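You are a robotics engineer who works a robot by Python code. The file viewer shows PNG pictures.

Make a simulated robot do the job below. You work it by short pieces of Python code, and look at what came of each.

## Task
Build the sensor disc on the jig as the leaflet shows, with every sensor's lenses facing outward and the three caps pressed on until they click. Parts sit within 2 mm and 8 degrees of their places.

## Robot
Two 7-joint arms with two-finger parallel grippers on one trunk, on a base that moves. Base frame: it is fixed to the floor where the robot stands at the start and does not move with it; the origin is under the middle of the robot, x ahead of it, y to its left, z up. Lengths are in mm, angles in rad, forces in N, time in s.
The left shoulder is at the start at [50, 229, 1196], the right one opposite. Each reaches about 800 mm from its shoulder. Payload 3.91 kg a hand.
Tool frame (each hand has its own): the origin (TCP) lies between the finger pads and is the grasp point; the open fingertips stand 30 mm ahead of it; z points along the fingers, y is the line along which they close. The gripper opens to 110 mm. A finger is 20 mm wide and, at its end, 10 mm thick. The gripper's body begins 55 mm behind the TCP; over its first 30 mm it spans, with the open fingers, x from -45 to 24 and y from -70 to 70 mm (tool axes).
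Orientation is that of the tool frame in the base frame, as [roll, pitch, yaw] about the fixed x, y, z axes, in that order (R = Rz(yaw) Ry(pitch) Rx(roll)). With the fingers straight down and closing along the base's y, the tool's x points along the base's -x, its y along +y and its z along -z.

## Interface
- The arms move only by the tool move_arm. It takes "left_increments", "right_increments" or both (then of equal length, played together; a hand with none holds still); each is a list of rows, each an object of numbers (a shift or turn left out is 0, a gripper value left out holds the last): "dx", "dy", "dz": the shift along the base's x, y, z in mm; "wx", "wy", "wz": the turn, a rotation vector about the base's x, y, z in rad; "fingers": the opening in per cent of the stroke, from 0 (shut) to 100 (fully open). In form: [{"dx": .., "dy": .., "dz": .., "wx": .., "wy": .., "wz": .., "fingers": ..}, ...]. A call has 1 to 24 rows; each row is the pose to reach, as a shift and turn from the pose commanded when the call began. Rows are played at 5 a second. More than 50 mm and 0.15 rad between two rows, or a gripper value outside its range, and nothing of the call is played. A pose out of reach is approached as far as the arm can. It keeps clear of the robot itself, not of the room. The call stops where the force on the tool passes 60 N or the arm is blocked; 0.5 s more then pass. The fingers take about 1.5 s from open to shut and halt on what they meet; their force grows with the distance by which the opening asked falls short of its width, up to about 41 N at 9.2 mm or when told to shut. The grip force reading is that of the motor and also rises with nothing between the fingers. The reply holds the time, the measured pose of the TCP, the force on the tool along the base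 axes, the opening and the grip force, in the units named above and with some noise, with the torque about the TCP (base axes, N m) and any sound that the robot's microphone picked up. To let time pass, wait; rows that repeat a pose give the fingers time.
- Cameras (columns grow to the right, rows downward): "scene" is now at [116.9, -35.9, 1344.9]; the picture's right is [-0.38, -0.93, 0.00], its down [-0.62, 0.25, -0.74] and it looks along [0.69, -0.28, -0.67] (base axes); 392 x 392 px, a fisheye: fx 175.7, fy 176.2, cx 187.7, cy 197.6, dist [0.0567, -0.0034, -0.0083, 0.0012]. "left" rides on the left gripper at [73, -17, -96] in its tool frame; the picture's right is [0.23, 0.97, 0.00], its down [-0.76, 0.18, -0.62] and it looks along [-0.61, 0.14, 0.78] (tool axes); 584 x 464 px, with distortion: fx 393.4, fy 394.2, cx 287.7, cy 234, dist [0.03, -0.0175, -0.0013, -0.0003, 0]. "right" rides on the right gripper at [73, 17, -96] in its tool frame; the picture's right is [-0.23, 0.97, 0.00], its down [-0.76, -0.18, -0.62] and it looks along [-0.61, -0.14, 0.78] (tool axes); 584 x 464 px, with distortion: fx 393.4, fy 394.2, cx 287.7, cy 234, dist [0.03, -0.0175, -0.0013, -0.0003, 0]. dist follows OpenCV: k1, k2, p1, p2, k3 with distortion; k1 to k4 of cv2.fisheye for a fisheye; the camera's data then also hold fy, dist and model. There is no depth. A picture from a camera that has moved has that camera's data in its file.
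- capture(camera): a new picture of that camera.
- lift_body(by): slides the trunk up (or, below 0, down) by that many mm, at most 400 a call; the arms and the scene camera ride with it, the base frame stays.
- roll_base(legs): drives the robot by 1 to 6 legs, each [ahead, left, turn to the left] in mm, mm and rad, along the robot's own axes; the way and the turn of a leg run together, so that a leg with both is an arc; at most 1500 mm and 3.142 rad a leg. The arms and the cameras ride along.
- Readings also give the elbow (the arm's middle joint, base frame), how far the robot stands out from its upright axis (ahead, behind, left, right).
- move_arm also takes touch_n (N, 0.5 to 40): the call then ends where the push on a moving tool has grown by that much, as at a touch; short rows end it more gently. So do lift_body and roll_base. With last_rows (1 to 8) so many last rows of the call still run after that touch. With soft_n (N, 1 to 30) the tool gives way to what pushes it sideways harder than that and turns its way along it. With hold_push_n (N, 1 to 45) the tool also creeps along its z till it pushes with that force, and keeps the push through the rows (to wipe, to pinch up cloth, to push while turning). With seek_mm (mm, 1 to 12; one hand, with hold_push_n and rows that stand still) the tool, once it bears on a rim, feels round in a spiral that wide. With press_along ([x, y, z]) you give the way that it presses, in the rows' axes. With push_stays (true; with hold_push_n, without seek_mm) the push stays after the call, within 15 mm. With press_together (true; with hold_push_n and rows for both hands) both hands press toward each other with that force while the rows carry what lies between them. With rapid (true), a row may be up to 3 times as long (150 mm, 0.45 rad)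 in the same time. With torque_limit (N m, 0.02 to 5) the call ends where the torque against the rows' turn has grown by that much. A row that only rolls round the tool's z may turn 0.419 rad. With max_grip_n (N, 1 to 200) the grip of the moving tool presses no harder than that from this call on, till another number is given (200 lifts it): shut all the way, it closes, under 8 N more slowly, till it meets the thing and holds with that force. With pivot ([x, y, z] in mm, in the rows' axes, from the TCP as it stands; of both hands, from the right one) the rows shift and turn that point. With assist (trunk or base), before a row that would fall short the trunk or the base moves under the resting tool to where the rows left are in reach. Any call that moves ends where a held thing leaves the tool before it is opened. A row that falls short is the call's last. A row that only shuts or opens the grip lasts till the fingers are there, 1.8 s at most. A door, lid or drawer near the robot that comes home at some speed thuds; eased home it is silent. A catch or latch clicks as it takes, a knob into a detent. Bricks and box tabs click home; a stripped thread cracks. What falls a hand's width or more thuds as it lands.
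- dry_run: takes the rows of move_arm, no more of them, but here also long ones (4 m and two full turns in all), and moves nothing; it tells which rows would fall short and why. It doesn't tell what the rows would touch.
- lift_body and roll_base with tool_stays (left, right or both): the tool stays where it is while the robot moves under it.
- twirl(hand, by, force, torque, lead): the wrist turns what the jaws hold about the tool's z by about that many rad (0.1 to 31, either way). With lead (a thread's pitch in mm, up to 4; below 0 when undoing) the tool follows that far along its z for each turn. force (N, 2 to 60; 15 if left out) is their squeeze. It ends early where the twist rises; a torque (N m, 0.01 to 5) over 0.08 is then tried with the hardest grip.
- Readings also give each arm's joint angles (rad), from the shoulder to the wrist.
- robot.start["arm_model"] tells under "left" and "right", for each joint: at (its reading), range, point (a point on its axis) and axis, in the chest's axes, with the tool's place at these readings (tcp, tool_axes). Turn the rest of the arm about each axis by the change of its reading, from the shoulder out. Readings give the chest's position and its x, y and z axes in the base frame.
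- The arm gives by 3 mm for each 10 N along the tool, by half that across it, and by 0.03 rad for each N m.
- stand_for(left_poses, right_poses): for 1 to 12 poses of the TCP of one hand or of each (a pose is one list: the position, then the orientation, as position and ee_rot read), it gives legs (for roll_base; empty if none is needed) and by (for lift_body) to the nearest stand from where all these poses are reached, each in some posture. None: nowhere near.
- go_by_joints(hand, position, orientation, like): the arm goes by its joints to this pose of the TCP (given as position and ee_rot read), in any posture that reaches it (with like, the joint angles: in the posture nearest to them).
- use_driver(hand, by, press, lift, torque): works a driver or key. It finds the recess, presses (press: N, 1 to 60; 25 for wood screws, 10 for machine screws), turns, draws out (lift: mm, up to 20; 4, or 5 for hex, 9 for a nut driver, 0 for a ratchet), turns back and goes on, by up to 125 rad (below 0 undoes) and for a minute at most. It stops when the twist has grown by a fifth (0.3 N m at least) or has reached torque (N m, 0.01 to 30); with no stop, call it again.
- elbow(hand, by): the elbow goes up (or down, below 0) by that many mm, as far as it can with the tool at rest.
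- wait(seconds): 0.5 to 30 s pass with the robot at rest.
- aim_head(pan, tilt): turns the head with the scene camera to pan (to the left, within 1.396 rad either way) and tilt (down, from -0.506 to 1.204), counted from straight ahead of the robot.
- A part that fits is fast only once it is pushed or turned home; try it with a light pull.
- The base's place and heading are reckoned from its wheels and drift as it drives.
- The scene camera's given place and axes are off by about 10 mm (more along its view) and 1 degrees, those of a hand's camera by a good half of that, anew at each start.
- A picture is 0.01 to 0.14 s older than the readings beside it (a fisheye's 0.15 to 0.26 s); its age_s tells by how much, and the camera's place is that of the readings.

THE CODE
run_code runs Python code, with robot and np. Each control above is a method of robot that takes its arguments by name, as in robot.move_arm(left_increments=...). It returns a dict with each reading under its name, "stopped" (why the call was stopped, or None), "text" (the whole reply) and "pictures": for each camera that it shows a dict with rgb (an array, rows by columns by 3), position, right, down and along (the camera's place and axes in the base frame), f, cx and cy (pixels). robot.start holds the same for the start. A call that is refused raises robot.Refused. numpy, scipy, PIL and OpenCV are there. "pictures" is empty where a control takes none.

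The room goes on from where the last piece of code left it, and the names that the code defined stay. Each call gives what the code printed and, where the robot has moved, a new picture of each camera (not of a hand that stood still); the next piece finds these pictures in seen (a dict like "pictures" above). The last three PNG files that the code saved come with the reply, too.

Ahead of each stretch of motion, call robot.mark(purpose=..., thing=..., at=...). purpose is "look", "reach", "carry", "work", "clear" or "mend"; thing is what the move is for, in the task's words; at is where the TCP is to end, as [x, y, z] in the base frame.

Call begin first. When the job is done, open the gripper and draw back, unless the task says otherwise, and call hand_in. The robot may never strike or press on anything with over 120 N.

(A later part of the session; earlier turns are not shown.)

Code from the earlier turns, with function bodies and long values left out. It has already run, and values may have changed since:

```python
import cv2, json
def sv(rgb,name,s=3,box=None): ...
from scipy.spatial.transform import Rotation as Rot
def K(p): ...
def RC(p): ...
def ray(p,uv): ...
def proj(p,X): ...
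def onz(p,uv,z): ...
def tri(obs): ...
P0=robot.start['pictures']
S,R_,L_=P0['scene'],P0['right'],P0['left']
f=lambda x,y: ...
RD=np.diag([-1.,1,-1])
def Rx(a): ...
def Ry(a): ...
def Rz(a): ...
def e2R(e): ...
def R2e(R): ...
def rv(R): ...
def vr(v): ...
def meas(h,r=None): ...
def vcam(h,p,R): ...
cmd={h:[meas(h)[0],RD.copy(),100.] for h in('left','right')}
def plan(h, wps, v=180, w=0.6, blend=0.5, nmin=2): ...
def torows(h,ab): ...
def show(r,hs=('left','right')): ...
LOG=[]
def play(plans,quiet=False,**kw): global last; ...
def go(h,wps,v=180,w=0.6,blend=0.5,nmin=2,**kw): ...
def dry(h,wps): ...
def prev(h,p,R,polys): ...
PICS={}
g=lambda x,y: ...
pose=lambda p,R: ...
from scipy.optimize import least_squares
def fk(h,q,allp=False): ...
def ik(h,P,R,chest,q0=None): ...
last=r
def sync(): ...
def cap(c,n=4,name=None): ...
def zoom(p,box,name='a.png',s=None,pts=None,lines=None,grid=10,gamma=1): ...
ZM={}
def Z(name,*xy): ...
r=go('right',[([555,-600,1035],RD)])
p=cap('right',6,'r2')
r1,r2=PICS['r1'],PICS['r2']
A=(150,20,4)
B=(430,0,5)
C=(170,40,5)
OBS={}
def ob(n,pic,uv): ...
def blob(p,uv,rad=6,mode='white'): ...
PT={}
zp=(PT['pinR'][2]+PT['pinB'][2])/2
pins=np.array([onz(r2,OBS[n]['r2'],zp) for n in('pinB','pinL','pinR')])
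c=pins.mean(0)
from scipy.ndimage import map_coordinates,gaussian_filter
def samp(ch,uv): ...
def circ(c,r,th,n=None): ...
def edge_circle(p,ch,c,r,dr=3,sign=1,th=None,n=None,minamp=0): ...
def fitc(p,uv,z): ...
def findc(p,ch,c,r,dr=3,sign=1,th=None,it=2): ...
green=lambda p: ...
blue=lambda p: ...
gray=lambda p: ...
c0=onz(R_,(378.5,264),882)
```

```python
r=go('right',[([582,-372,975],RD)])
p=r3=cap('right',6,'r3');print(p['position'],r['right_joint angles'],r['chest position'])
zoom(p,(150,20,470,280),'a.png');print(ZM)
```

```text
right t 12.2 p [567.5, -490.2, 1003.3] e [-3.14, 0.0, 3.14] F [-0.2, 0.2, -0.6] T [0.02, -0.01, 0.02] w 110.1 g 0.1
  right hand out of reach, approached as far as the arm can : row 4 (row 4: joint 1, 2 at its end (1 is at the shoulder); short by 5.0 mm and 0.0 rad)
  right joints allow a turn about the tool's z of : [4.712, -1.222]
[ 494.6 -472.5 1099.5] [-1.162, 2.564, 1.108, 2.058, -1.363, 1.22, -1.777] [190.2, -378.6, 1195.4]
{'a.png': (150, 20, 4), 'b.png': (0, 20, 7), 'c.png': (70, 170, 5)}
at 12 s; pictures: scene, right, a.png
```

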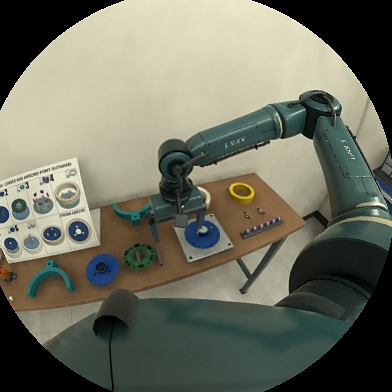

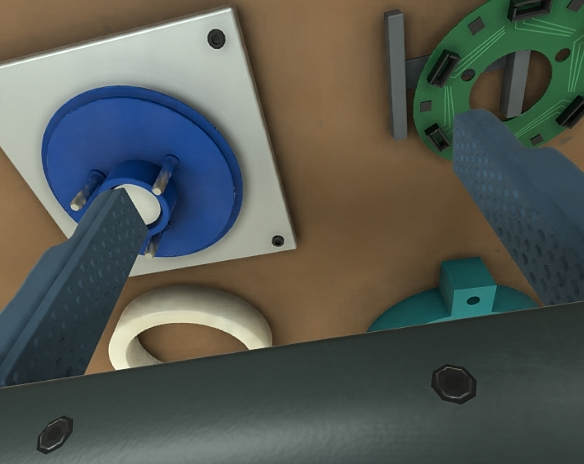

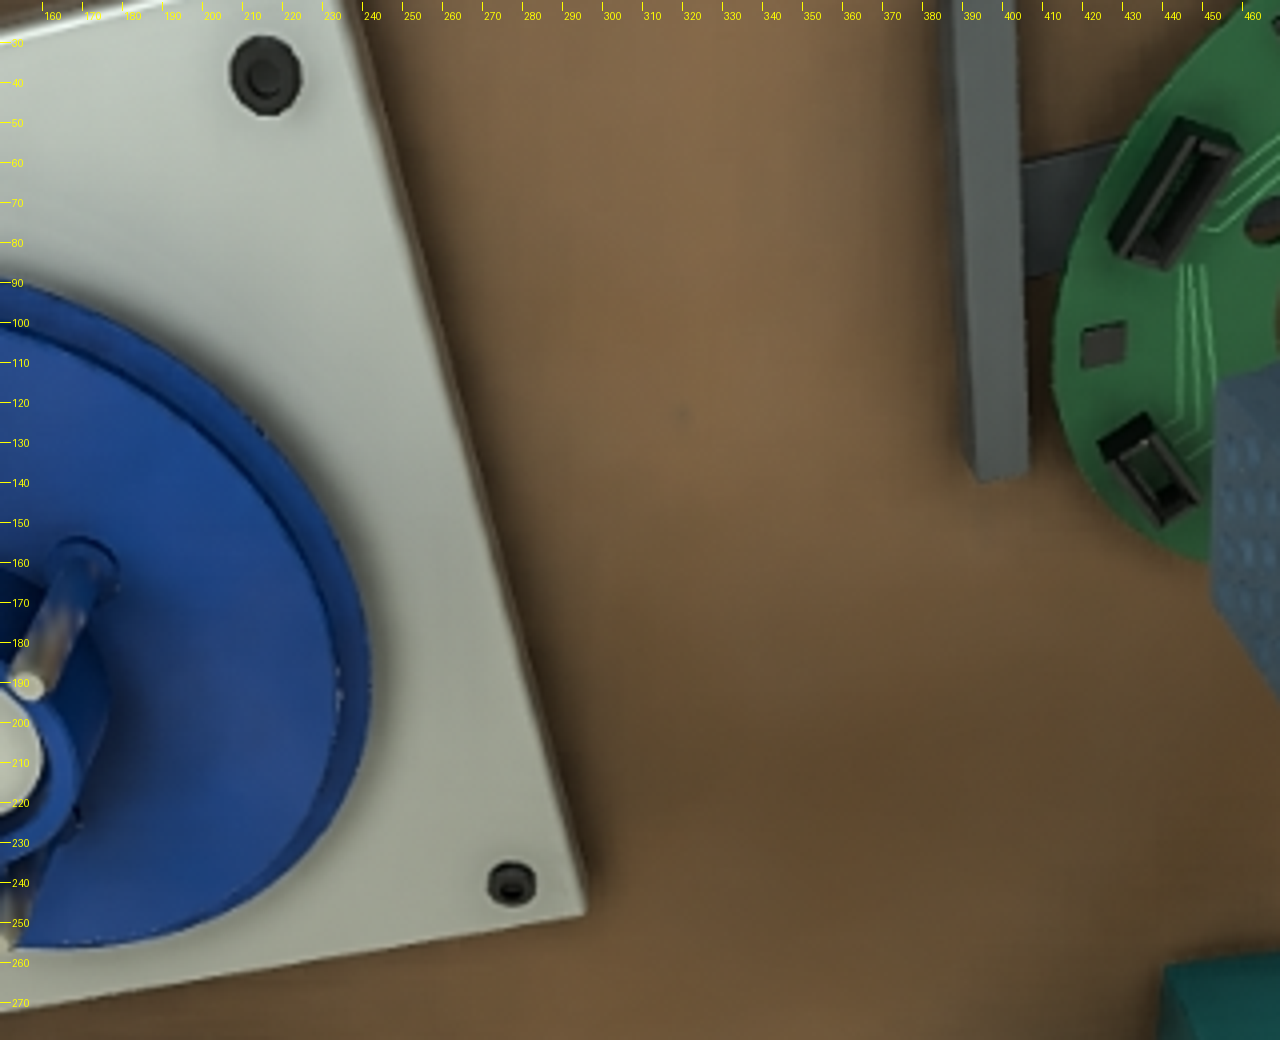

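```python
sync();cmd['right'][1]=RD.copy()
print(r['text'])
dry('right',[([582,-372,990],RD)])
ch=np.array(r['chest position']);q0=np.array(r['right_joint angles'])
print(fk('right',q0)[0]+ch)
for like in([1.9,0.5,-2.0,1.9,-1.4,1.3,-1.7],[1.3,0.5,-1.4,1.9,-1.8,1.7,-1.7],[0.85,0.3,-1.1,1.9,-2.2,1.9,-1.9]):
    q1,e=ik('right',np.array([582,-372,1003]),RD,ch,like);print(q1,e)
    for a in np.linspace(0,1,9):
        P,R,pts=fk('right',q0+a*(q1-q0),True);print('   ',P+ch,R[:,2],pts[3]+ch)
```

```text
t: 12.2
left_position: [479.9, -0.4, 1126.7]
left_ee_rot: [-3.138, 0.001, 3.141]
left_contact_force: [0.1, 0.2, -0.2]
left_torque: [-0.01, -0.07, 0.01]
left_grip_width: 110.0
left_grip_force: 0.1
left_joint angles: [2.367, 1.592, -1.888, 2.215, -1.279, 1.955, -2.457]
left_elbow: [253.8, 161.0, 1199.9]
right_position: [567.5, -490.2, 1003.3]
right_ee_rot: [-3.14, 0.0, 3.14]
right_contact_force: [-0.2, 0.2, -0.6]
right_torque: [0.02, -0.01, 0.02]
right_grip_width: 110.1
right_grip_force: 0.1
right_joint angles: [-1.162, 2.564, 1.108, 2.058, -1.363, 1.22, -1.777]
right_elbow: [491.7, -762.6, 1292.9]
right hand out of reach, approached as far as the arm can: row 4 (row 4: joint 1, 2 at its end (1 is at the shoulder); short by 5.0 mm and 0.0 rad)
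right joints allow a turn about the tool's z of: [4.712, -1.222]
trunk travel left (down, up): [-416.0, 87.0]
robot x, y, heading: [188.2, -378.4, -0.002]
stands out: [423.0, 295.0, 601.0, 452.0]
chest position: [190.2, -378.6, 1195.4]
chest axes: [[1.0, -0.0003, 0.0003], [0.0003, 1.0, 0.0], [-0.0003, 0.0, 1.0]]
head pan, tilt: [-0.387, 0.737]
right hand would fall short: row 1 (row 1: joint 1, 2 at its end (1 is at the shoulder); short by 119.0 mm and 0.0 rad; another posture of the arm reaches the last pose; with assist the robot looks for a place from which the rows are in reach)
[ 568.27 -489.8  1004.31]
[ 1.86  0.22 -1.89  1.78 -1.34  1.27 -1.66] 0.0004019407521224164
    [ 568.27 -489.8  1004.31] [-0. -0. -1.] [ 491.01 -761.95 1294.39]
    [ 615.92 -648.22 1048.77] [ 0.11 -0.1  -0.99] [ 399.06 -836.06 1333.6 ]
    [ 600.   -759.09 1060.3 ] [ 0.15 -0.02 -0.99] [ 308.55 -889.48 1306.77]
    [ 580.91 -784.86 1023.52] [ 0.18  0.2  -0.96] [ 261.21 -915.65 1229.98]
    [ 593.27 -721.27  981.17] [ 0.17  0.47 -0.87] [ 278.89 -911.4  1143.06]
    [ 615.9  -598.92  974.72] [ 0.05  0.64 -0.77] [ 352.56 -877.62 1090.55]
    [ 611.46 -469.86  996.43] [-0.13  0.63 -0.77] [ 447.13 -818.97 1100.35]
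    [ 583.96 -384.97 1007.96] [-0.19  0.39 -0.9 ] [ 518.96 -742.7  1171.45]
    [ 582. -372. 1003.] [ 0.  0. -1.] [ 536.03 -657.11 1276.44]
[ 1.38  0.25 -1.37  1.78 -1.73  1.76 -1.64] 0.0004072371188291491
    [ 568.27 -489.8  1004.31] [-0. -0. -1.] [ 491.01 -761.95 1294.39]
    [ 615.99 -646.62 1045.45] [ 0.11 -0.14 -0.98] [ 407.63 -834.73 1325.43]
    [ 598.39 -766.55 1058.19] [ 0.11 -0.14 -0.98] [ 322.61 -887.63 1301.81]
    [ 566.29 -815.42 1022.46] [ 0.08  0.   -1.  ] [ 268.24 -914.78 1232.57]
    [ 560.78 -783.81  966.43] [ 0.04  0.21 -0.98] [ 265.59 -913.05 1144.54]
    [ 582.82 -688.6   933.12] [-0.03  0.39 -0.92] [ 315.74 -882.56 1072.01]
    [ 603.74 -564.63  940.81] [-0.13  0.42 -0.9 ] [ 399.39 -826.71 1043.14]
    [ 600.91 -450.09  972.99] [-0.16  0.28 -0.95] [ 484.79 -751.59 1069.02]
    [ 582. -372. 1003.] [ 0.  0. -1.] [ 540.5  -664.99 1140.08]
[ 1.13  0.17 -1.11  1.78 -1.95  2.01 -1.72] 0.0008215160076931807
    [ 568.27 -489.8  1004.31] [-0. -0. -1.] [ 491.01 -761.95 1294.39]
    [ 616.37 -648.64 1043.92] [ 0.11 -0.16 -0.98] [ 409.63 -836.61 1319.4 ]
    [ 596.76 -773.58 1055.35] [ 0.09 -0.19 -0.98] [ 325.69 -889.88 1293.06]
    [ 558.19 -830.52 1018.05] [ 0.03 -0.08 -1.  ] [ 268.8  -915.76 1222.75]
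    [ 543.78 -808.63  956.32] [-0.02  0.11 -0.99] [ 259.3  -911.13 1131.88]
    [ 561.94 -721.43  912.63] [-0.09  0.27 -0.96] [ 300.48 -876.29 1051.51]
    [ 589.74 -598.82  912.85] [-0.17  0.32 -0.93] [ 377.2  -814.97 1008.96]
    [ 599.43 -474.12  951.26] [-0.17  0.22 -0.96] [ 461.65 -733.81 1017.74]
    [ 582. -372. 1003.] [ 0.  0. -1.] [ 523.74 -641.38 1072.95]
at 12 s; pictures: scene
```

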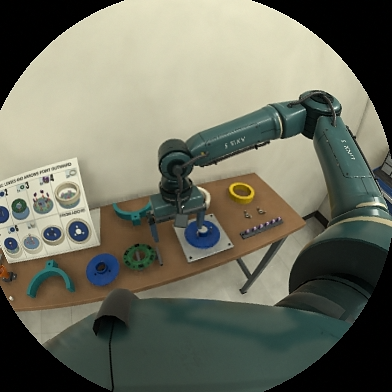

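```python
def play(plans,quiet=False,**kw):
    global last
    n=max(len(a) for a in plans.values())
    plans={h:a+[a[-1]]*(n-len(a)) for h,a in plans.items()}
    nc=int(np.ceil(n/24));m=int(np.ceil(n/nc))
    idx=sorted(set(list(range(nc-1,n,nc))+[n-1]))[-24:]
    d=robot.dry_run(**{h+'_increments':torows(h,[a[i] for i in idx]) for h,a in plans.items()})['text']
    if 'every row is in reach' not in d: raise RuntimeError(d)
    for s in range(0,n,m):
        r=robot.move_arm(**{h+'_increments':torows(h,a[s:s+m]) for h,a in plans.items()},**kw);last=r;LOG.append(r)
        for h,a in plans.items():
            e=a[s:s+m][-1];cmd[h]=[e[0].copy(),e[1].copy(),e[2]]
        if r['stopped'] or 'out of reach' in r['text'] or any(k in kw for k in('hold_push_n','soft_n')):
            for h in plans: cmd[h][0],cmd[h][1]=meas(h,r)
            break
    if not quiet: show(r,plans.keys())
    return r
def show(r,hs=('left','right')):
    for h in hs: print(h,'t',r['t'],'p',r[h+'_position'],'e',r[h+'_ee_rot'],'F',r[h+'_contact_force'],'T',r[h+'_torque'],'w',r[h+'_grip_width'],'g',r[h+'_grip_force'],'\n   q',r[h+'_joint angles'],'chest',r['chest position'])
    if r['stopped']: print('STOP',r['stopped'])
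    known=set(robot.start.keys())
    for k in r:
        if k not in known: print('  ',k,':',r[k])
robot.mark(purpose='mend',thing='arm posture, to reach the green board',at=[582,-372,1070])
r=go('right',[([565,-500,1072],RD)])
q1,e=ik('right',np.array([582,-372,1072]),RD,ch,[1.9,0.5,-2.0,1.9,-1.4,1.3,-1.7]);print(q1)
r=robot.go_by_joints(hand='right',position=[582,-372,1072],orientation=[float(x) for x in R2e(RD)],like=[float(x) for x in q1]);last=r;show(r,['right']);sync()
```

```text
right t 13.2 p [565.5, -501.9, 1074.8] e [3.14, 0.002, 3.141] F [-0.4, 0.3, 0.2] T [-0.02, -0.01, 0.02] w 110.1 g 0.1 
   q [-0.969, 2.513, 1.126, 2.061, -1.168, 1.304, -1.871] chest [190.5, -378.6, 1195.4]
   right joints allow a turn about the tool's z of : [4.887, -1.047]
[ 1.97  0.24 -1.8   1.76 -1.21  1.39 -1.71]
Traceback (most recent call last):
  File "code16", line 28, in <module>
    r=robot.go_by_joints(hand='right',position=[582,-372,1072],orientation=[float(x) for x in R2e(RD)],like=[float(x) for x in q1]);last=r;show(r,['right']);sync()
Refused: it found no way there; nothing moved
at 13 s; pictures: scene, right
```

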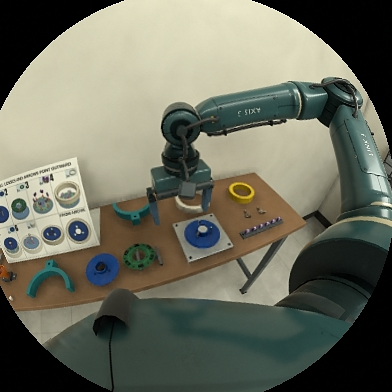

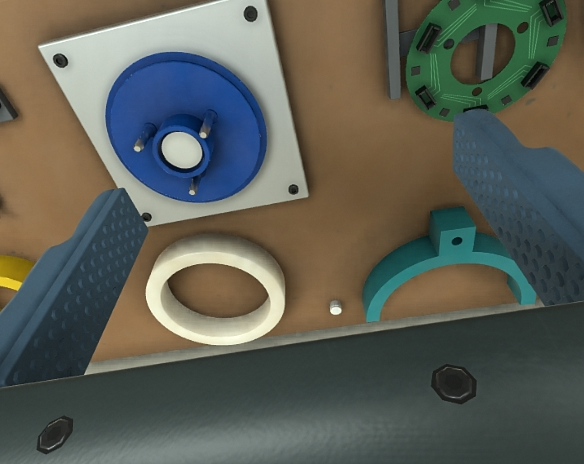

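```python
r4=cap('right',6,'r4')
q0=np.array(last['right_joint angles']);p0=meas('right')[0]
def segd(P,a,b):
    t=np.clip((P-a)@(b-a)/max((b-a)@(b-a),1e-9),0,1);return np.linalg.norm(P-a-t*(b-a))
for end in([582,-372,1072],[570,-450,1072],[560,-520,1072],[560,-580,1072],[560,-640,1072],[520,-580,1072]):
    for like in([2.3,0.7,-2.2,1.9,-1.2,1.3,-1.7],[1.9,0.5,-2.0,1.9,-1.4,1.3,-1.7],[1.3,0.5,-1.4,1.9,-1.8,1.7,-1.7],[0.8,0.7,-0.8,1.9,-1.8,1.9,-1.9]):
        end=np.array(end,float);q1,e=ik('right',end,RD,ch,like)
        Ps=np.array([fk('right',q0+a*(q1-q0))[0]+ch for a in np.linspace(0,1,21)])
        print(end,q1,round(e,1),'dev',round(max(segd(P,p0,end) for P in Ps)),'minz',round(Ps[:,2].min()))
```

```text
[ 582. -372. 1072.] [ 2.12  0.2  -1.96  1.76 -1.06  1.24 -1.77] 0.0 dev 251 minz 1067
[ 582. -372. 1072.] [ 1.97  0.24 -1.8   1.76 -1.21  1.39 -1.71] 0.0 dev 261 minz 1054
[ 582. -372. 1072.] [ 1.5   0.23 -1.28  1.76 -1.59  1.85 -1.63] 0.0 dev 286 minz 1008
[ 582. -372. 1072.] [ 1.36  0.17 -1.12  1.76 -1.72  2.01 -1.64] 0.0 dev 296 minz 992
[ 570. -450. 1072.] [ 2.18  0.44 -2.03  1.97 -1.11  1.23 -1.82] 0.0 dev 244 minz 1072
[ 570. -450. 1072.] [ 2.01  0.49 -1.84  1.97 -1.23  1.38 -1.75] 0.0 dev 252 minz 1062
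[ 570. -450. 1072.] [ 1.48  0.48 -1.25  1.97 -1.54  1.86 -1.66] 0.0 dev 272 minz 1029
[ 570. -450. 1072.] [ 1.33  0.42 -1.08  1.97 -1.63  2.01 -1.67] 0.0 dev 279 minz 1017
[ 560. -520. 1072.] [ 2.24  0.66 -2.1   2.1  -1.15  1.26 -1.91] 0.0 dev 229 minz 1069
[ 560. -520. 1072.] [ 2.06  0.73 -1.89  2.1  -1.25  1.41 -1.85] 0.0 dev 236 minz 1062
[ 560. -520. 1072.] [ 1.46  0.72 -1.21  2.1  -1.5   1.86 -1.76] 0.0 dev 249 minz 1043
[ 560. -520. 1072.] [ 1.29  0.66 -1.02  2.1  -1.58  2.01 -1.76] 0.0 dev 253 minz 1036
[ 560. -580. 1072.] [ 2.3   0.86 -2.18  2.14 -1.19  1.32 -2.05] 0.0 dev 183 minz 1061
[ 560. -580. 1072.] [ 2.08  0.93 -1.93  2.14 -1.28  1.46 -2.  ] 0.0 dev 190 minz 1058
[ 560. -580. 1072.] [ 1.44  0.92 -1.18  2.14 -1.48  1.85 -1.92] 0.0 dev 196 minz 1052
[ 560. -580. 1072.] [ 1.24  0.85 -0.93  2.14 -1.56  2.01 -1.91] 0.0 dev 198 minz 1048
[ 560. -640. 1072.] [ 2.35  1.05 -2.25  2.14 -1.25  1.4  -2.2 ] 0.0 dev 148 minz 1053
[ 560. -640. 1072.] [ 2.1   1.11 -1.95  2.14 -1.32  1.54 -2.16] 0.0 dev 153 minz 1055
[ 560. -640. 1072.] [ 1.43  1.11 -1.17  2.14 -1.47  1.84 -2.11] 0.0 dev 152 minz 1060
[ 560. -640. 1072.] [ 1.14  1.02 -0.82  2.14 -1.56  2.01 -2.1 ] 0.0 dev 151 minz 1059
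[ 520. -580. 1072.] [ 2.35  0.92 -2.18  2.29 -1.2   1.32 -1.96] 0.0 dev 175 minz 1069
[ 520. -580. 1072.] [ 2.12  0.99 -1.92  2.29 -1.27  1.47 -1.91] 0.0 dev 178 minz 1065
[ 520. -580. 1072.] [ 1.44  0.98 -1.16  2.29 -1.43  1.84 -1.82] 0.0 dev 178 minz 1058
[ 520. -580. 1072.] [ 1.21  0.89 -0.9   2.29 -1.49  2.01 -1.8 ] 0.0 dev 178 minz 1053
at 13 s; pictures: none, as the robot has not moved
```

```python
for y in(-580,-610,-640):
    q1,e=ik('right',np.array([560,y,1072]),RD,ch,[1.8,0.6,-1.7,2.1,-1.4,1.5,-1.9])
    try:
        r=robot.go_by_joints(hand='right',position=[560,y,1072],orientation=[float(x) for x in R2e(RD)],like=[float(x) for x in q1]);last=r;show(r,['right']);sync();break
    except robot.Refused as ex: print(y,ex)
robot.mark(purpose='reach',thing='green board',at=[594,-372,905])
r=go('right',[([582,-372,980],RD)])
p=r5=cap('right',6,'r5')
zoom(p,(150,20,470,280),'a.png');print(ZM)
```

```text
right t 18.7 p [559.9, -579.9, 1070.9] e [-3.142, -0.002, 3.141] F [-0.3, 0.8, 0.6] T [0.0, 0.05, -0.01] w 110.1 g 0.0 
   q [1.813, 0.958, -1.614, 2.142, -1.368, 1.627, -1.955] chest [190.4, -378.6, 1195.9]
right t 20.8 p [581.1, -371.6, 981.1] e [-3.139, -0.002, 3.139] F [0.3, -0.1, -0.3] T [0.03, 0.02, 0.04] w 110.1 g 0.2 
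   q [1.623, 0.253, -1.705, 1.773, -1.541, 1.443, -1.625] chest [190.5, -378.6, 1195.5]
   right joints allow a turn about the tool's z of : [4.538, -1.222]
{'a.png': (150, 20, 4), 'b.png': (0, 20, 7), 'c.png': (70, 170, 5)}
at 21 s; pictures: scene, right, a.png
```

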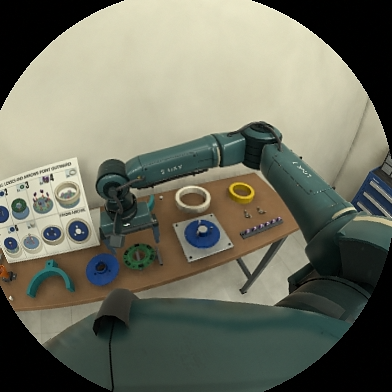

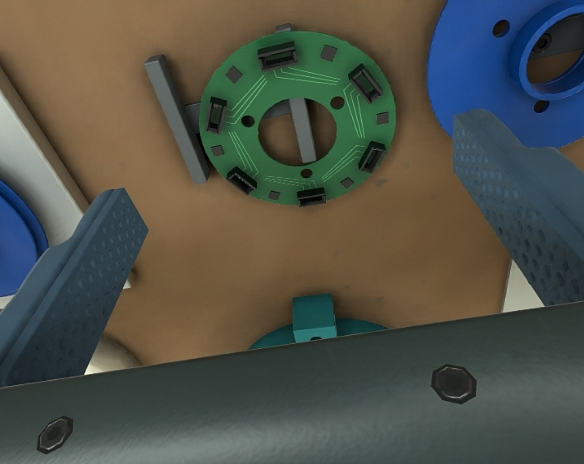

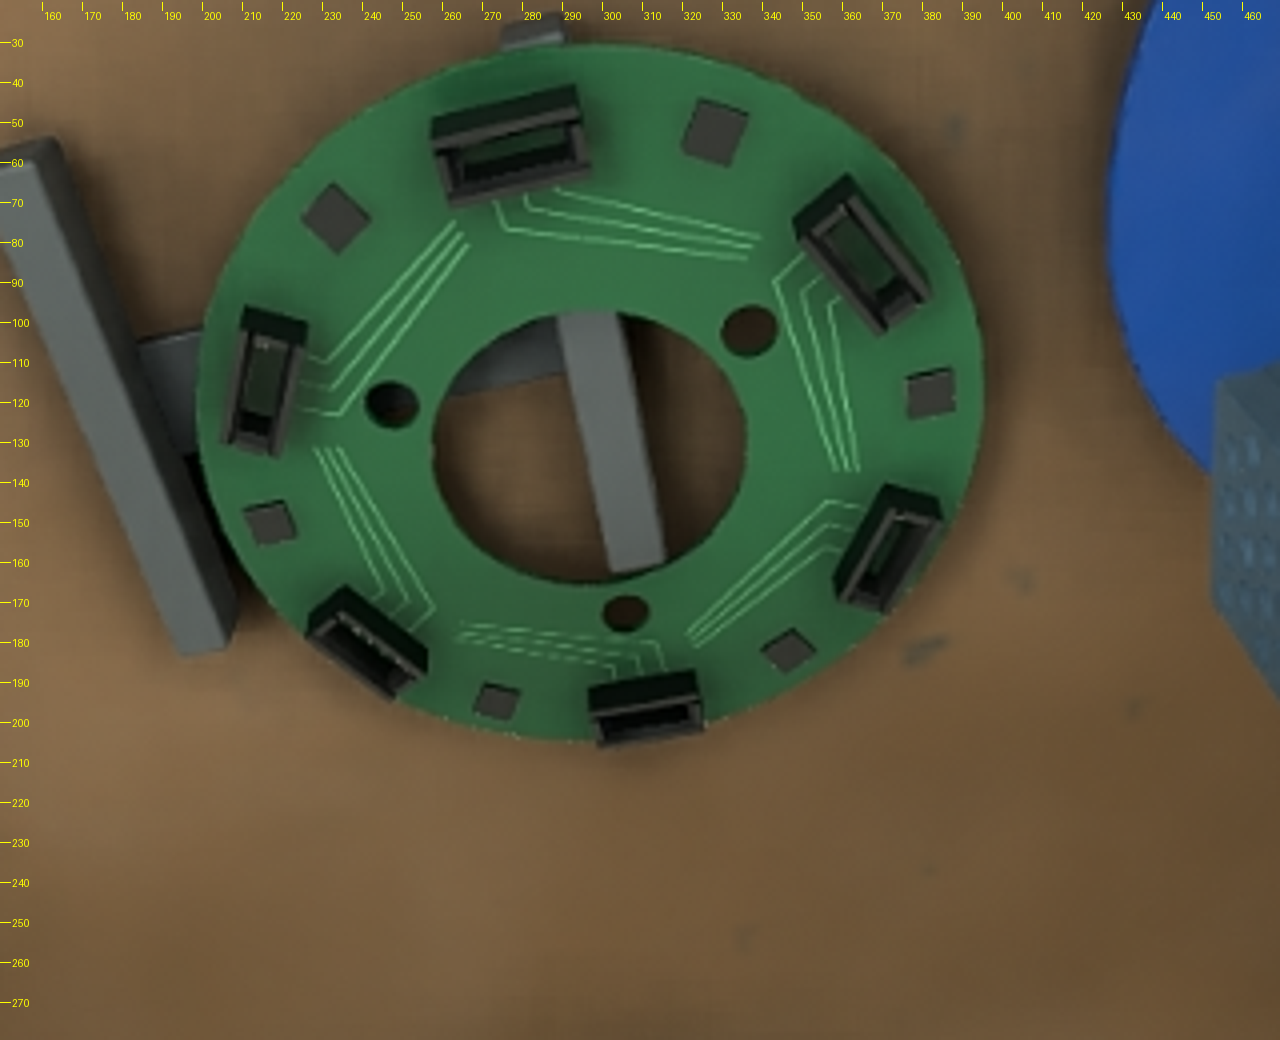

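```python
def blobch(ch,uv,rad=10):
    u,v=int(round(uv[0])),int(round(uv[1]));x0,y0=max(u-rad,0),max(v-rad,0);a=ch[y0:v+rad+1,x0:u+rad+1]
    up=cv2.resize(a.astype(np.float32),None,fx=8,fy=8,interpolation=cv2.INTER_CUBIC)
    cu,cvv=int((uv[0]-x0+.5)*8),int((uv[1]-y0+.5)*8)
    bd=np.r_[up[0],up[-1],up[:,0],up[:,-1]]
    th=(np.median(up[max(cvv-12,0):cvv+12,max(cu-12,0):cu+12])+np.median(bd))/2
    n,lab,st,ce=cv2.connectedComponentsWithStats((up>th).astype(np.uint8));k=lab[cvv,cu]
    if k==0: k=1+np.argmin(np.linalg.norm(ce[1:]-[cu,cvv],axis=1))
    return (ce[k]+.5)/8-.5+[x0,y0]
A=(150,20,4)
for n,xy in dict(hR=(392,404),hL=(748,331),hB=(626,613),c210=(336,218),c150=(715,132),c90=(930,393),c30=(788,651),c330=(496,702),c270=(270,523)).items(): ob(n,'r5',blobch(-green(r5),Z(A,*xy),12))
for n,uv in dict(hR=(449,45),hL=(524,29),hB=(477,91),c210=(457,5),c270=(413,69),c330=(443,113),c30=(514,97),c90=(555,40)).items(): ob(n,'r4',blobch(-green(r4),uv,8))
for n,uv in dict(hR=(468,74),hL=(562,55),c210=(476,26),c270=(425,105),c30=(536,140)).items(): ob(n,'r3',blobch(-green(r3),uv,11))
del OBS['c210']['r4']
ob('scrFL','r3',blob(r3,(216,38),15,'dark'));ob('scrBL','r3',blob(r3,(277,240),10,'dark'))
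ob('scrFL','r4',blob(r4,(250,13),11,'dark'));ob('scrBL','r4',blob(r4,(293,189),9,'dark'));ob('scrFR','r4',blob(r4,(60,60),11,'dark'));ob('post','r4',blob(r4,(181,150),26))
ob('pinL','r3',Z(A,28,686))
zoom(r4,(120,105,230,205),'a.png');print(ZM['a.png'])
for n,o in OBS.items():
    if len(o)>1: X,e=tri([(PICS[k],uv) for k,uv in o.items()]);PT[n]=X;print(n,X,e)
zoom(r5,(80,170,170,260),'b.png',gamma=.7);zoom(r5,(435,95,535,195),'c.png',gamma=.7);print(ZM)
```

```text
(120, 105, 11)
scrFR [ 531.81 -656.11  879.87] [0.13, 0.73, 0.61]
pinR [ 587.18 -611.76  923.  ] [0.02, 0.02]
pinB [ 628.97 -588.69  921.64] [0.33, 0.33]
pinL [ 586.4  -564.62  925.55] [0.05, 0.05]
post [ 600.53 -588.76  910.38] [0.23, 0.79, 0.65]
cBR [ 679.48 -669.62  877.42] [0.0, 0.0]
scrBL [ 668.37 -521.64  881.62] [0.29, 0.51, 0.73]
rackL [ 548.42 -724.49  876.31] [0.21, 0.21]
s0 [ 548.9  -740.83  892.43] [0.2, 0.2]
s1 [ 548.37 -771.8   892.85] [0.22, 0.22]
hR [ 582.07 -394.2   878.2 ] [0.06, 0.56, 0.6]
hL [ 582.91 -347.17  878.58] [0.08, 0.58, 0.65]
hB [ 623.   -371.25  871.74] [0.07, 0.07]
c210 [ 556.63 -393.03  883.73] [0.2, 0.2]
c90 [ 597.63 -325.3   876.73] [0.14, 0.14]
c30 [ 633.52 -348.1   875.26] [0.81, 3.22, 2.44]
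c330 [ 634.6  -393.91  870.43] [0.03, 0.03]
c270 [ 595.16 -416.    876.69] [0.17, 0.6, 0.77]
scrFL [ 535.04 -521.41  871.31] [0.49, 0.49]
{'a.png': (120, 105, 11), 'b.png': (80, 170, 12), 'c.png': (435, 95, 11)}
at 21 s; pictures: a.png, b.png, c.png
```

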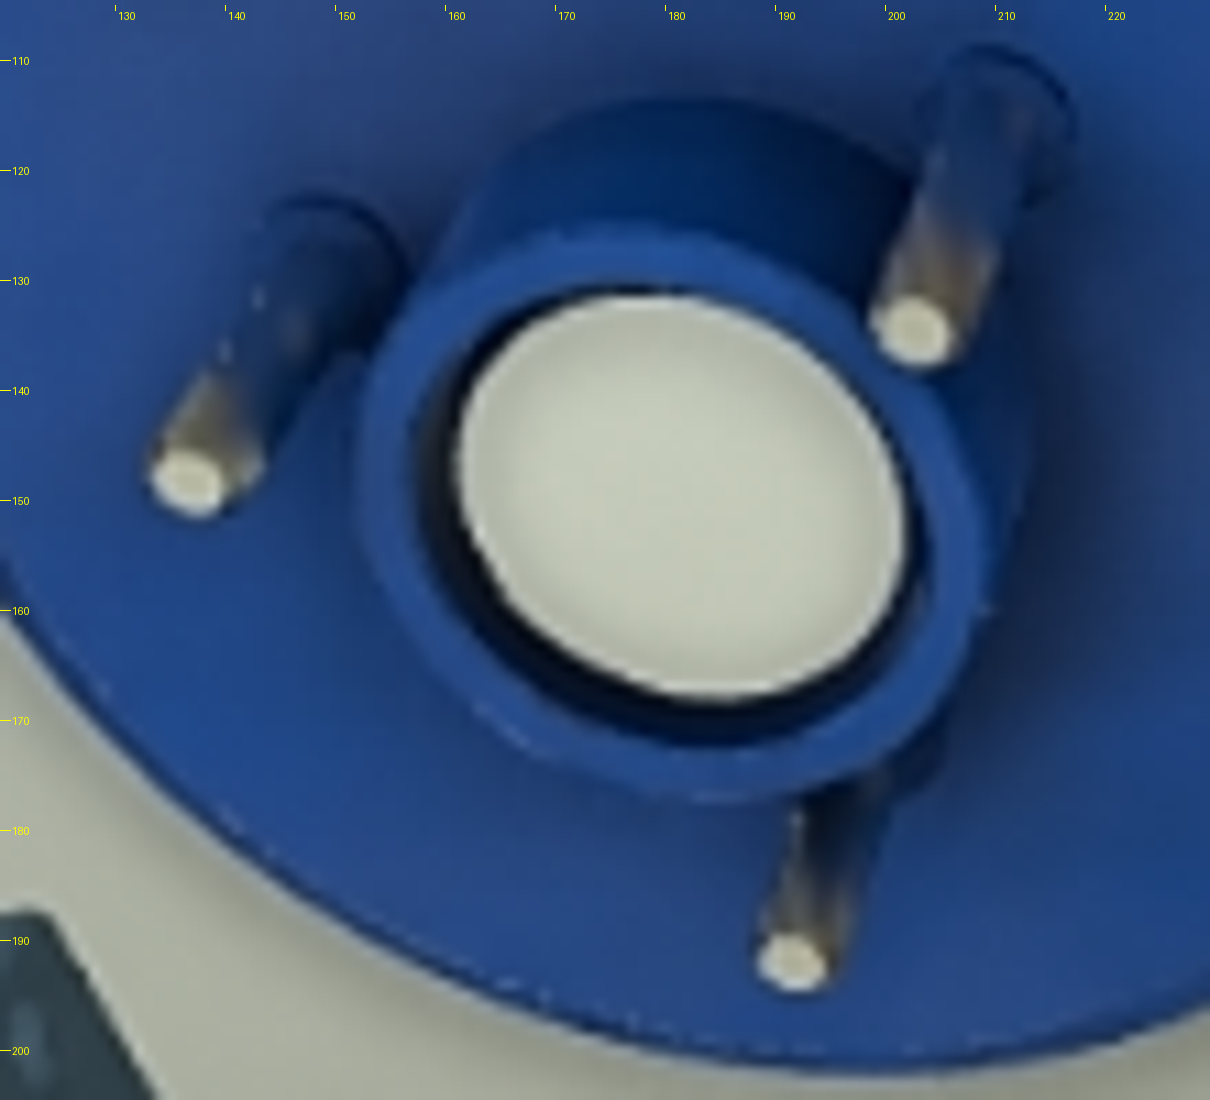

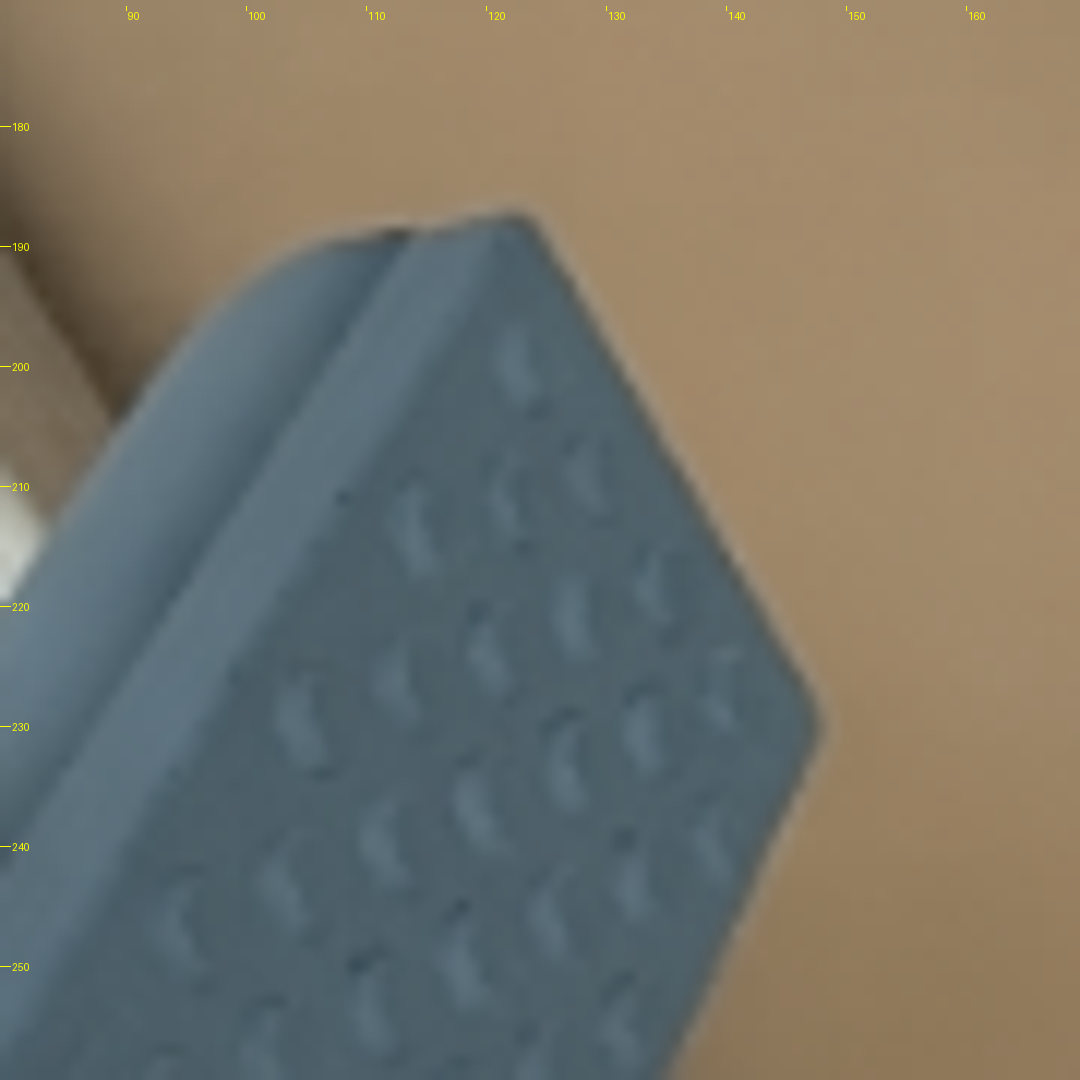

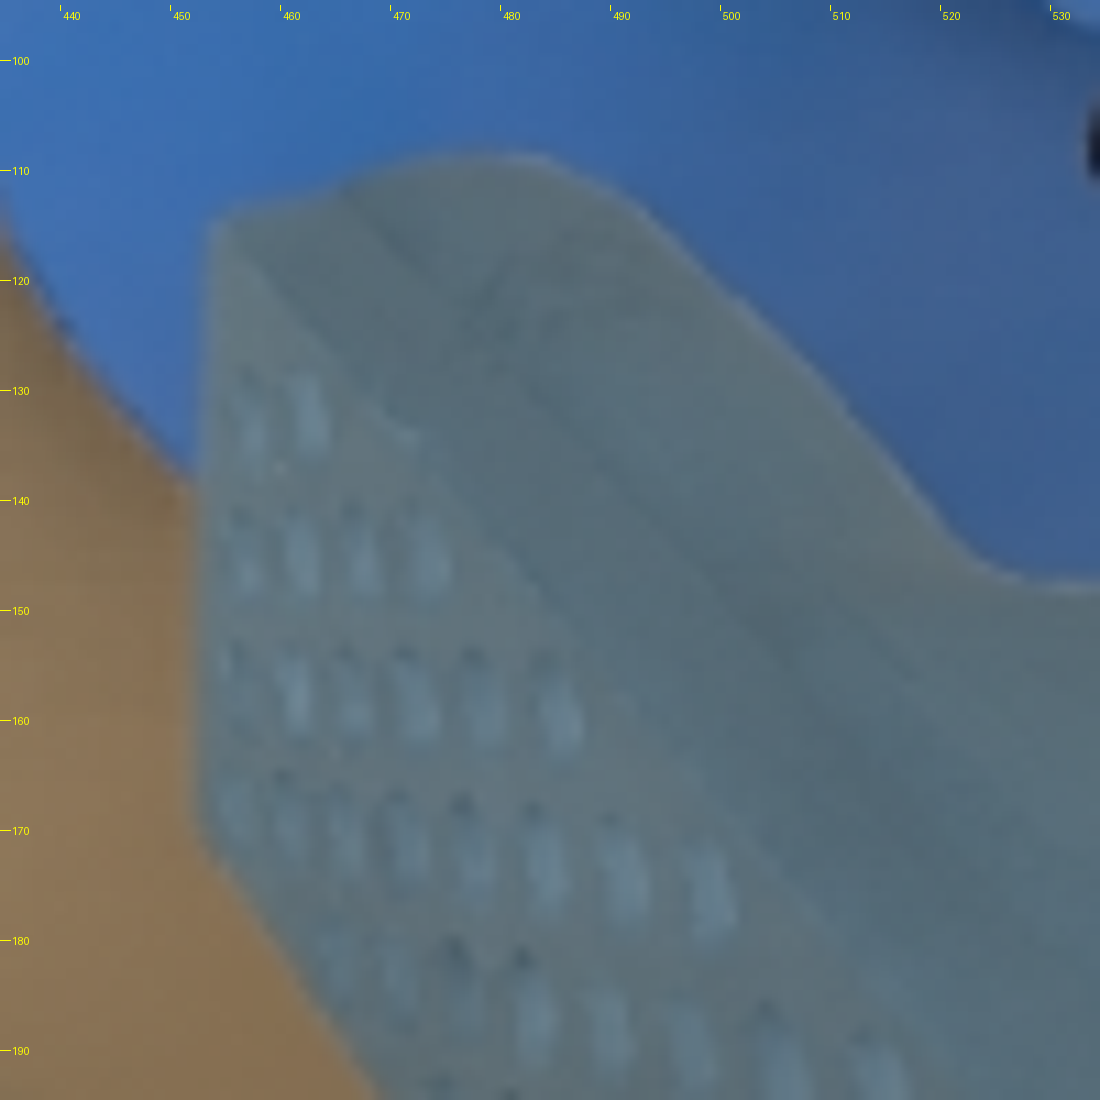

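```python
A=(120,105,11)
ob('pinR','r4',Z(A,188,483));ob('pinL','r4',Z(A,916,331));ob('pinB','r4',Z(A,792,961))
del OBS['c30']['r3']
FC=np.array([Z((80,170,12),522,203),Z((80,170,12),830,722),Z((435,95,11),208,217),Z((435,95,11),194,830)])
# nominal mount from all replies
ms=[];Rs=[]
for r in [robot.start]+LOG:
    if 'right' in r['pictures']:
        p,R=meas('right',r);c=r['pictures']['right'];ms.append(R.T@(c['position']-p));Rs.append(R.T@RC(c))
print(np.array(ms),np.mean(ms,0));Rn=Rot.from_matrix(np.array(Rs)).mean().as_matrix();print(Rn*100)
```

```text
[[ 73.91  16.7  -95.29]] [ 73.91  16.7  -95.29]
[[-22.56 -76.06 -60.88]
 [ 97.42 -17.67 -14.02]
 [ -0.09 -62.47  78.09]]
at 21 s; pictures: none, as the robot has not moved
```

```python
for r,k in zip(LOG[2:6],['r2','r3','r4','r5']):
    p,R=meas('right',r);c=PICS[k];ms.append(R.T@(c['position']-p));Rs.append(R.T@RC(c))
print(np.array(ms),np.mean(ms,0));Rn=Rot.from_matrix(np.array(Rs)).mean().as_matrix();print(Rn*100)
NOM={'right':(np.array([73.2,16.9,-95.9]),Rn)}
Mi=np.diag([1,-1,1.]);NOM['left']=(Mi@NOM['right'][0],Mi@Rn@np.diag([-1,1,1.]))
def toolpose(p):
    t,Rm=NOM[p['cam']];R=Rot.from_matrix(RC(p)@Rm.T).as_matrix();return p['position']-R@t,R
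CAL={'right':np.zeros(6),'left':np.zeros(6)}
def mkcam(h,P,R,cal=None,base=None):
    cal=CAL[h] if cal is None else cal;c=dict(base if base is not None else P0[h]);t,Rm=NOM[h]
    c['position']=P+R@(t+cal[:3]);M=R@vr(cal[3:6])@Rm;c['right'],c['down'],c['along']=M.T;c['tp']=P;c['tR']=R;c['cam']=h;return c
DP={}
def C_(k,cal=None,dp=None):
    p=PICS[k];P,R=toolpose(p);dp=DP.get(k,np.zeros(6)) if dp is None else dp
    return mkcam(p['cam'],P+dp[:3],vr(dp[3:])@R,cal,p)
def TC(p,cal=None): return mkcam(p['cam'],np.zeros(3),np.eye(3),cal,p)
print('finger corners nominal',onz(TC(r5),FC,30))
def BA(sp=0.3,sr=0.0007,use_f=True,verbose=True,extra=None):
    names=[n for n,o in OBS.items() if len(o)>1];pk=sorted({k for n in names for k in OBS[n]})
    X0=np.array([tri([(C_(k),uv) for k,uv in OBS[n].items()])[0] for n in names])
    per={k:[(i,OBS[n][k]) for i,n in enumerate(names) if k in OBS[n]] for k in pk}
    def un(x): return x[:6],x[6],x[7:7+6*len(pk)].reshape(-1,6),x[7+6*len(pk):].reshape(-1,3)
    def res(x):
        cal,fw,dp,X=un(x);o=[]
        for j,k in enumerate(pk):
            c=C_(k,cal,dp[j]);o.append(((proj(c,X[[i for i,_ in per[k]]])-np.array([u for _,u in per[k]]))/0.3).ravel())
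        o+=[cal[:3]/4,cal[3:]/0.012,(dp[:,:3]/sp).ravel(),(dp[:,3:]/sr).ravel(),[(fw-10)/1]]
        if use_f: o.append((proj(TC(r5,cal),[[fw,-55.05,30],[-fw,-55.05,30],[fw,55.05,30],[-fw,55.05,30]])-FC).ravel()/0.6)
        D=dict(zip(names,X))
        for grp in LEVEL:
            zz=np.array([D[n][2] for n in grp if n in D])
            if len(zz)>1:o.append((zz-zz.mean())/0.1)
        if extra: o.append(extra(D,cal))
        return np.concatenate(o)
    x0=np.r_[CAL['right'],10,np.zeros(6*len(pk)),X0.ravel()]
    sc=np.r_[1,1,1,.003,.003,.003,1,np.tile([1,1,1,.003,.003,.003],len(pk)),np.ones(X0.size)]
    s=least_squares(res,x0,x_scale=sc,loss='soft_l1',f_scale=2,max_nfev=40);cal,fw,dp,X=un(s.x)
    cov=np.linalg.inv(s.jac.T@s.jac);sd=np.sqrt(np.diag(cov))
    if verbose:
        print('cost',s.cost,'n',len(s.fun)-len(x0),'cal',cal[:3],np.degrees(cal[3:]),'sd',sd[:3],np.degrees(sd[3:6]),'fw',fw)
        for k,d in zip(pk,dp): print(' ',k,d[:3],d[3:]*1000)
    return cal,dict(zip(pk,dp)),dict(zip(names,X))
LEVEL=[['scrFR','scrFL','scrBL','scrBR'],['pinR','pinL','pinB'],['s0','s1','s2','s3','s4','s5']]
cal,dp,X=BA(use_f=False);print(onz(TC(r5,cal),FC,30))
cal,dp,X=BA();print(onz(TC(r5,cal),FC,30))
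for n in X: print(n,X[n])
```

```text
[[ 73.91  16.7  -95.29]
 [ 74.41  16.9  -96.49]
 [ 72.93  17.43 -96.23]
 [ 73.52  16.21 -95.32]
 [ 74.14  16.76 -96.  ]] [ 73.78  16.8  -95.87]
[[-22.65 -76.2  -60.66]
 [ 97.4  -17.69 -14.14]
 [  0.04 -62.29  78.23]]
finger corners nominal [[ 11.33 -60.35  30.  ]
 [ -9.57 -60.09  30.  ]
 [ 11.98  58.33  30.  ]
 [ -9.2   58.55  30.  ]]
cost 35.309613038339236 n 45 cal [-0.02 -0.04 -0.06] [-0.39  0.51  0.13] sd [4. 4. 4.] [0.13 0.24 0.11] fw 9.999999999999998
  r1 [-0.03  0.1   0.1 ] [ 0.26 -0.02  0.24]
  r2 [ 0.13 -0.21 -0.32] [-0.11 -0.04 -0.06]
  r3 [ 0.2  -0.03  0.22] [-0.01 -0.21  0.09]
  r4 [-0.3   0.05 -0.08] [-0.22  0.28 -0.2 ]
  r5 [-0.03  0.08  0.05] [ 0.1   0.02 -0.07]
[[ 13.09 -59.05  30.  ]
 [ -7.53 -58.73  30.  ]
 [ 13.09  58.95  30.  ]
 [ -7.93  59.06  30.  ]]
cost 39.28549518149535 n 53 cal [-7.2  -1.12  8.37] [-0.35  0.44  0.1 ] sd [0.41 0.33 0.32] [0.12 0.18 0.08] fw 9.75303515186287
  r1 [-0.03  0.11  0.11] [ 0.3  -0.03  0.23]
  r2 [ 0.18 -0.25 -0.29] [-0.14 -0.07 -0.08]
  r3 [ 0.21 -0.02  0.21] [ 0.   -0.22  0.09]
  r4 [-0.36  0.06 -0.09] [-0.2   0.34 -0.2 ]
  r5 [-0.03  0.08  0.04] [ 0.11  0.03 -0.07]
[[  9.69 -55.19  30.  ]
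 [ -9.58 -54.89  30.  ]
 [  9.78  55.01  30.  ]
 [ -9.85  55.13  30.  ]]
scrFR [ 536.33 -655.12  871.68]
pinR [ 591.58 -611.72  915.89]
pinB [ 632.23 -589.08  915.83]
pinL [ 592.42 -565.    915.88]
post [ 604.97 -588.34  902.25]
cBR [ 683.02 -669.03  869.09]
scrBL [ 673.65 -521.64  871.69]
rackL [ 552.9  -723.4   868.05]
s0 [ 553.51 -739.8   883.84]
s1 [ 553.   -770.74  883.84]
hR [ 587.22 -394.03  870.16]
hL [ 588.02 -347.27  871.13]
hB [ 627.38 -371.16  864.19]
c210 [ 562.34 -392.93  875.34]
c90 [ 602.04 -325.71  870.23]
c30 [ 633.65 -349.01  874.77]
c330 [ 638.99 -393.68  862.43]
c270 [ 600.25 -415.77  868.35]
scrFL [ 538.65 -519.52  871.68]
at 21 s; pictures: none, as the robot has not moved
```

```python
del OBS['c30']['r4'];del OBS['c90']['r4']
zoom(r5,(135,45,225,195),'a.png',gamma=.7);zoom(r3,(370,0,460,150),'b.png',gamma=.7);zoom(r4,(370,0,584,130),'c.png',gamma=.7,pts=[o['r4'] for o in OBS.values() if 'r4' in o]);print(ZM)
```

```text
{'a.png': (135, 45, 7), 'b.png': (370, 0, 7), 'c.png': (370, 0, 6)}
at 21 s; pictures: a.png, b.png, c.png
```

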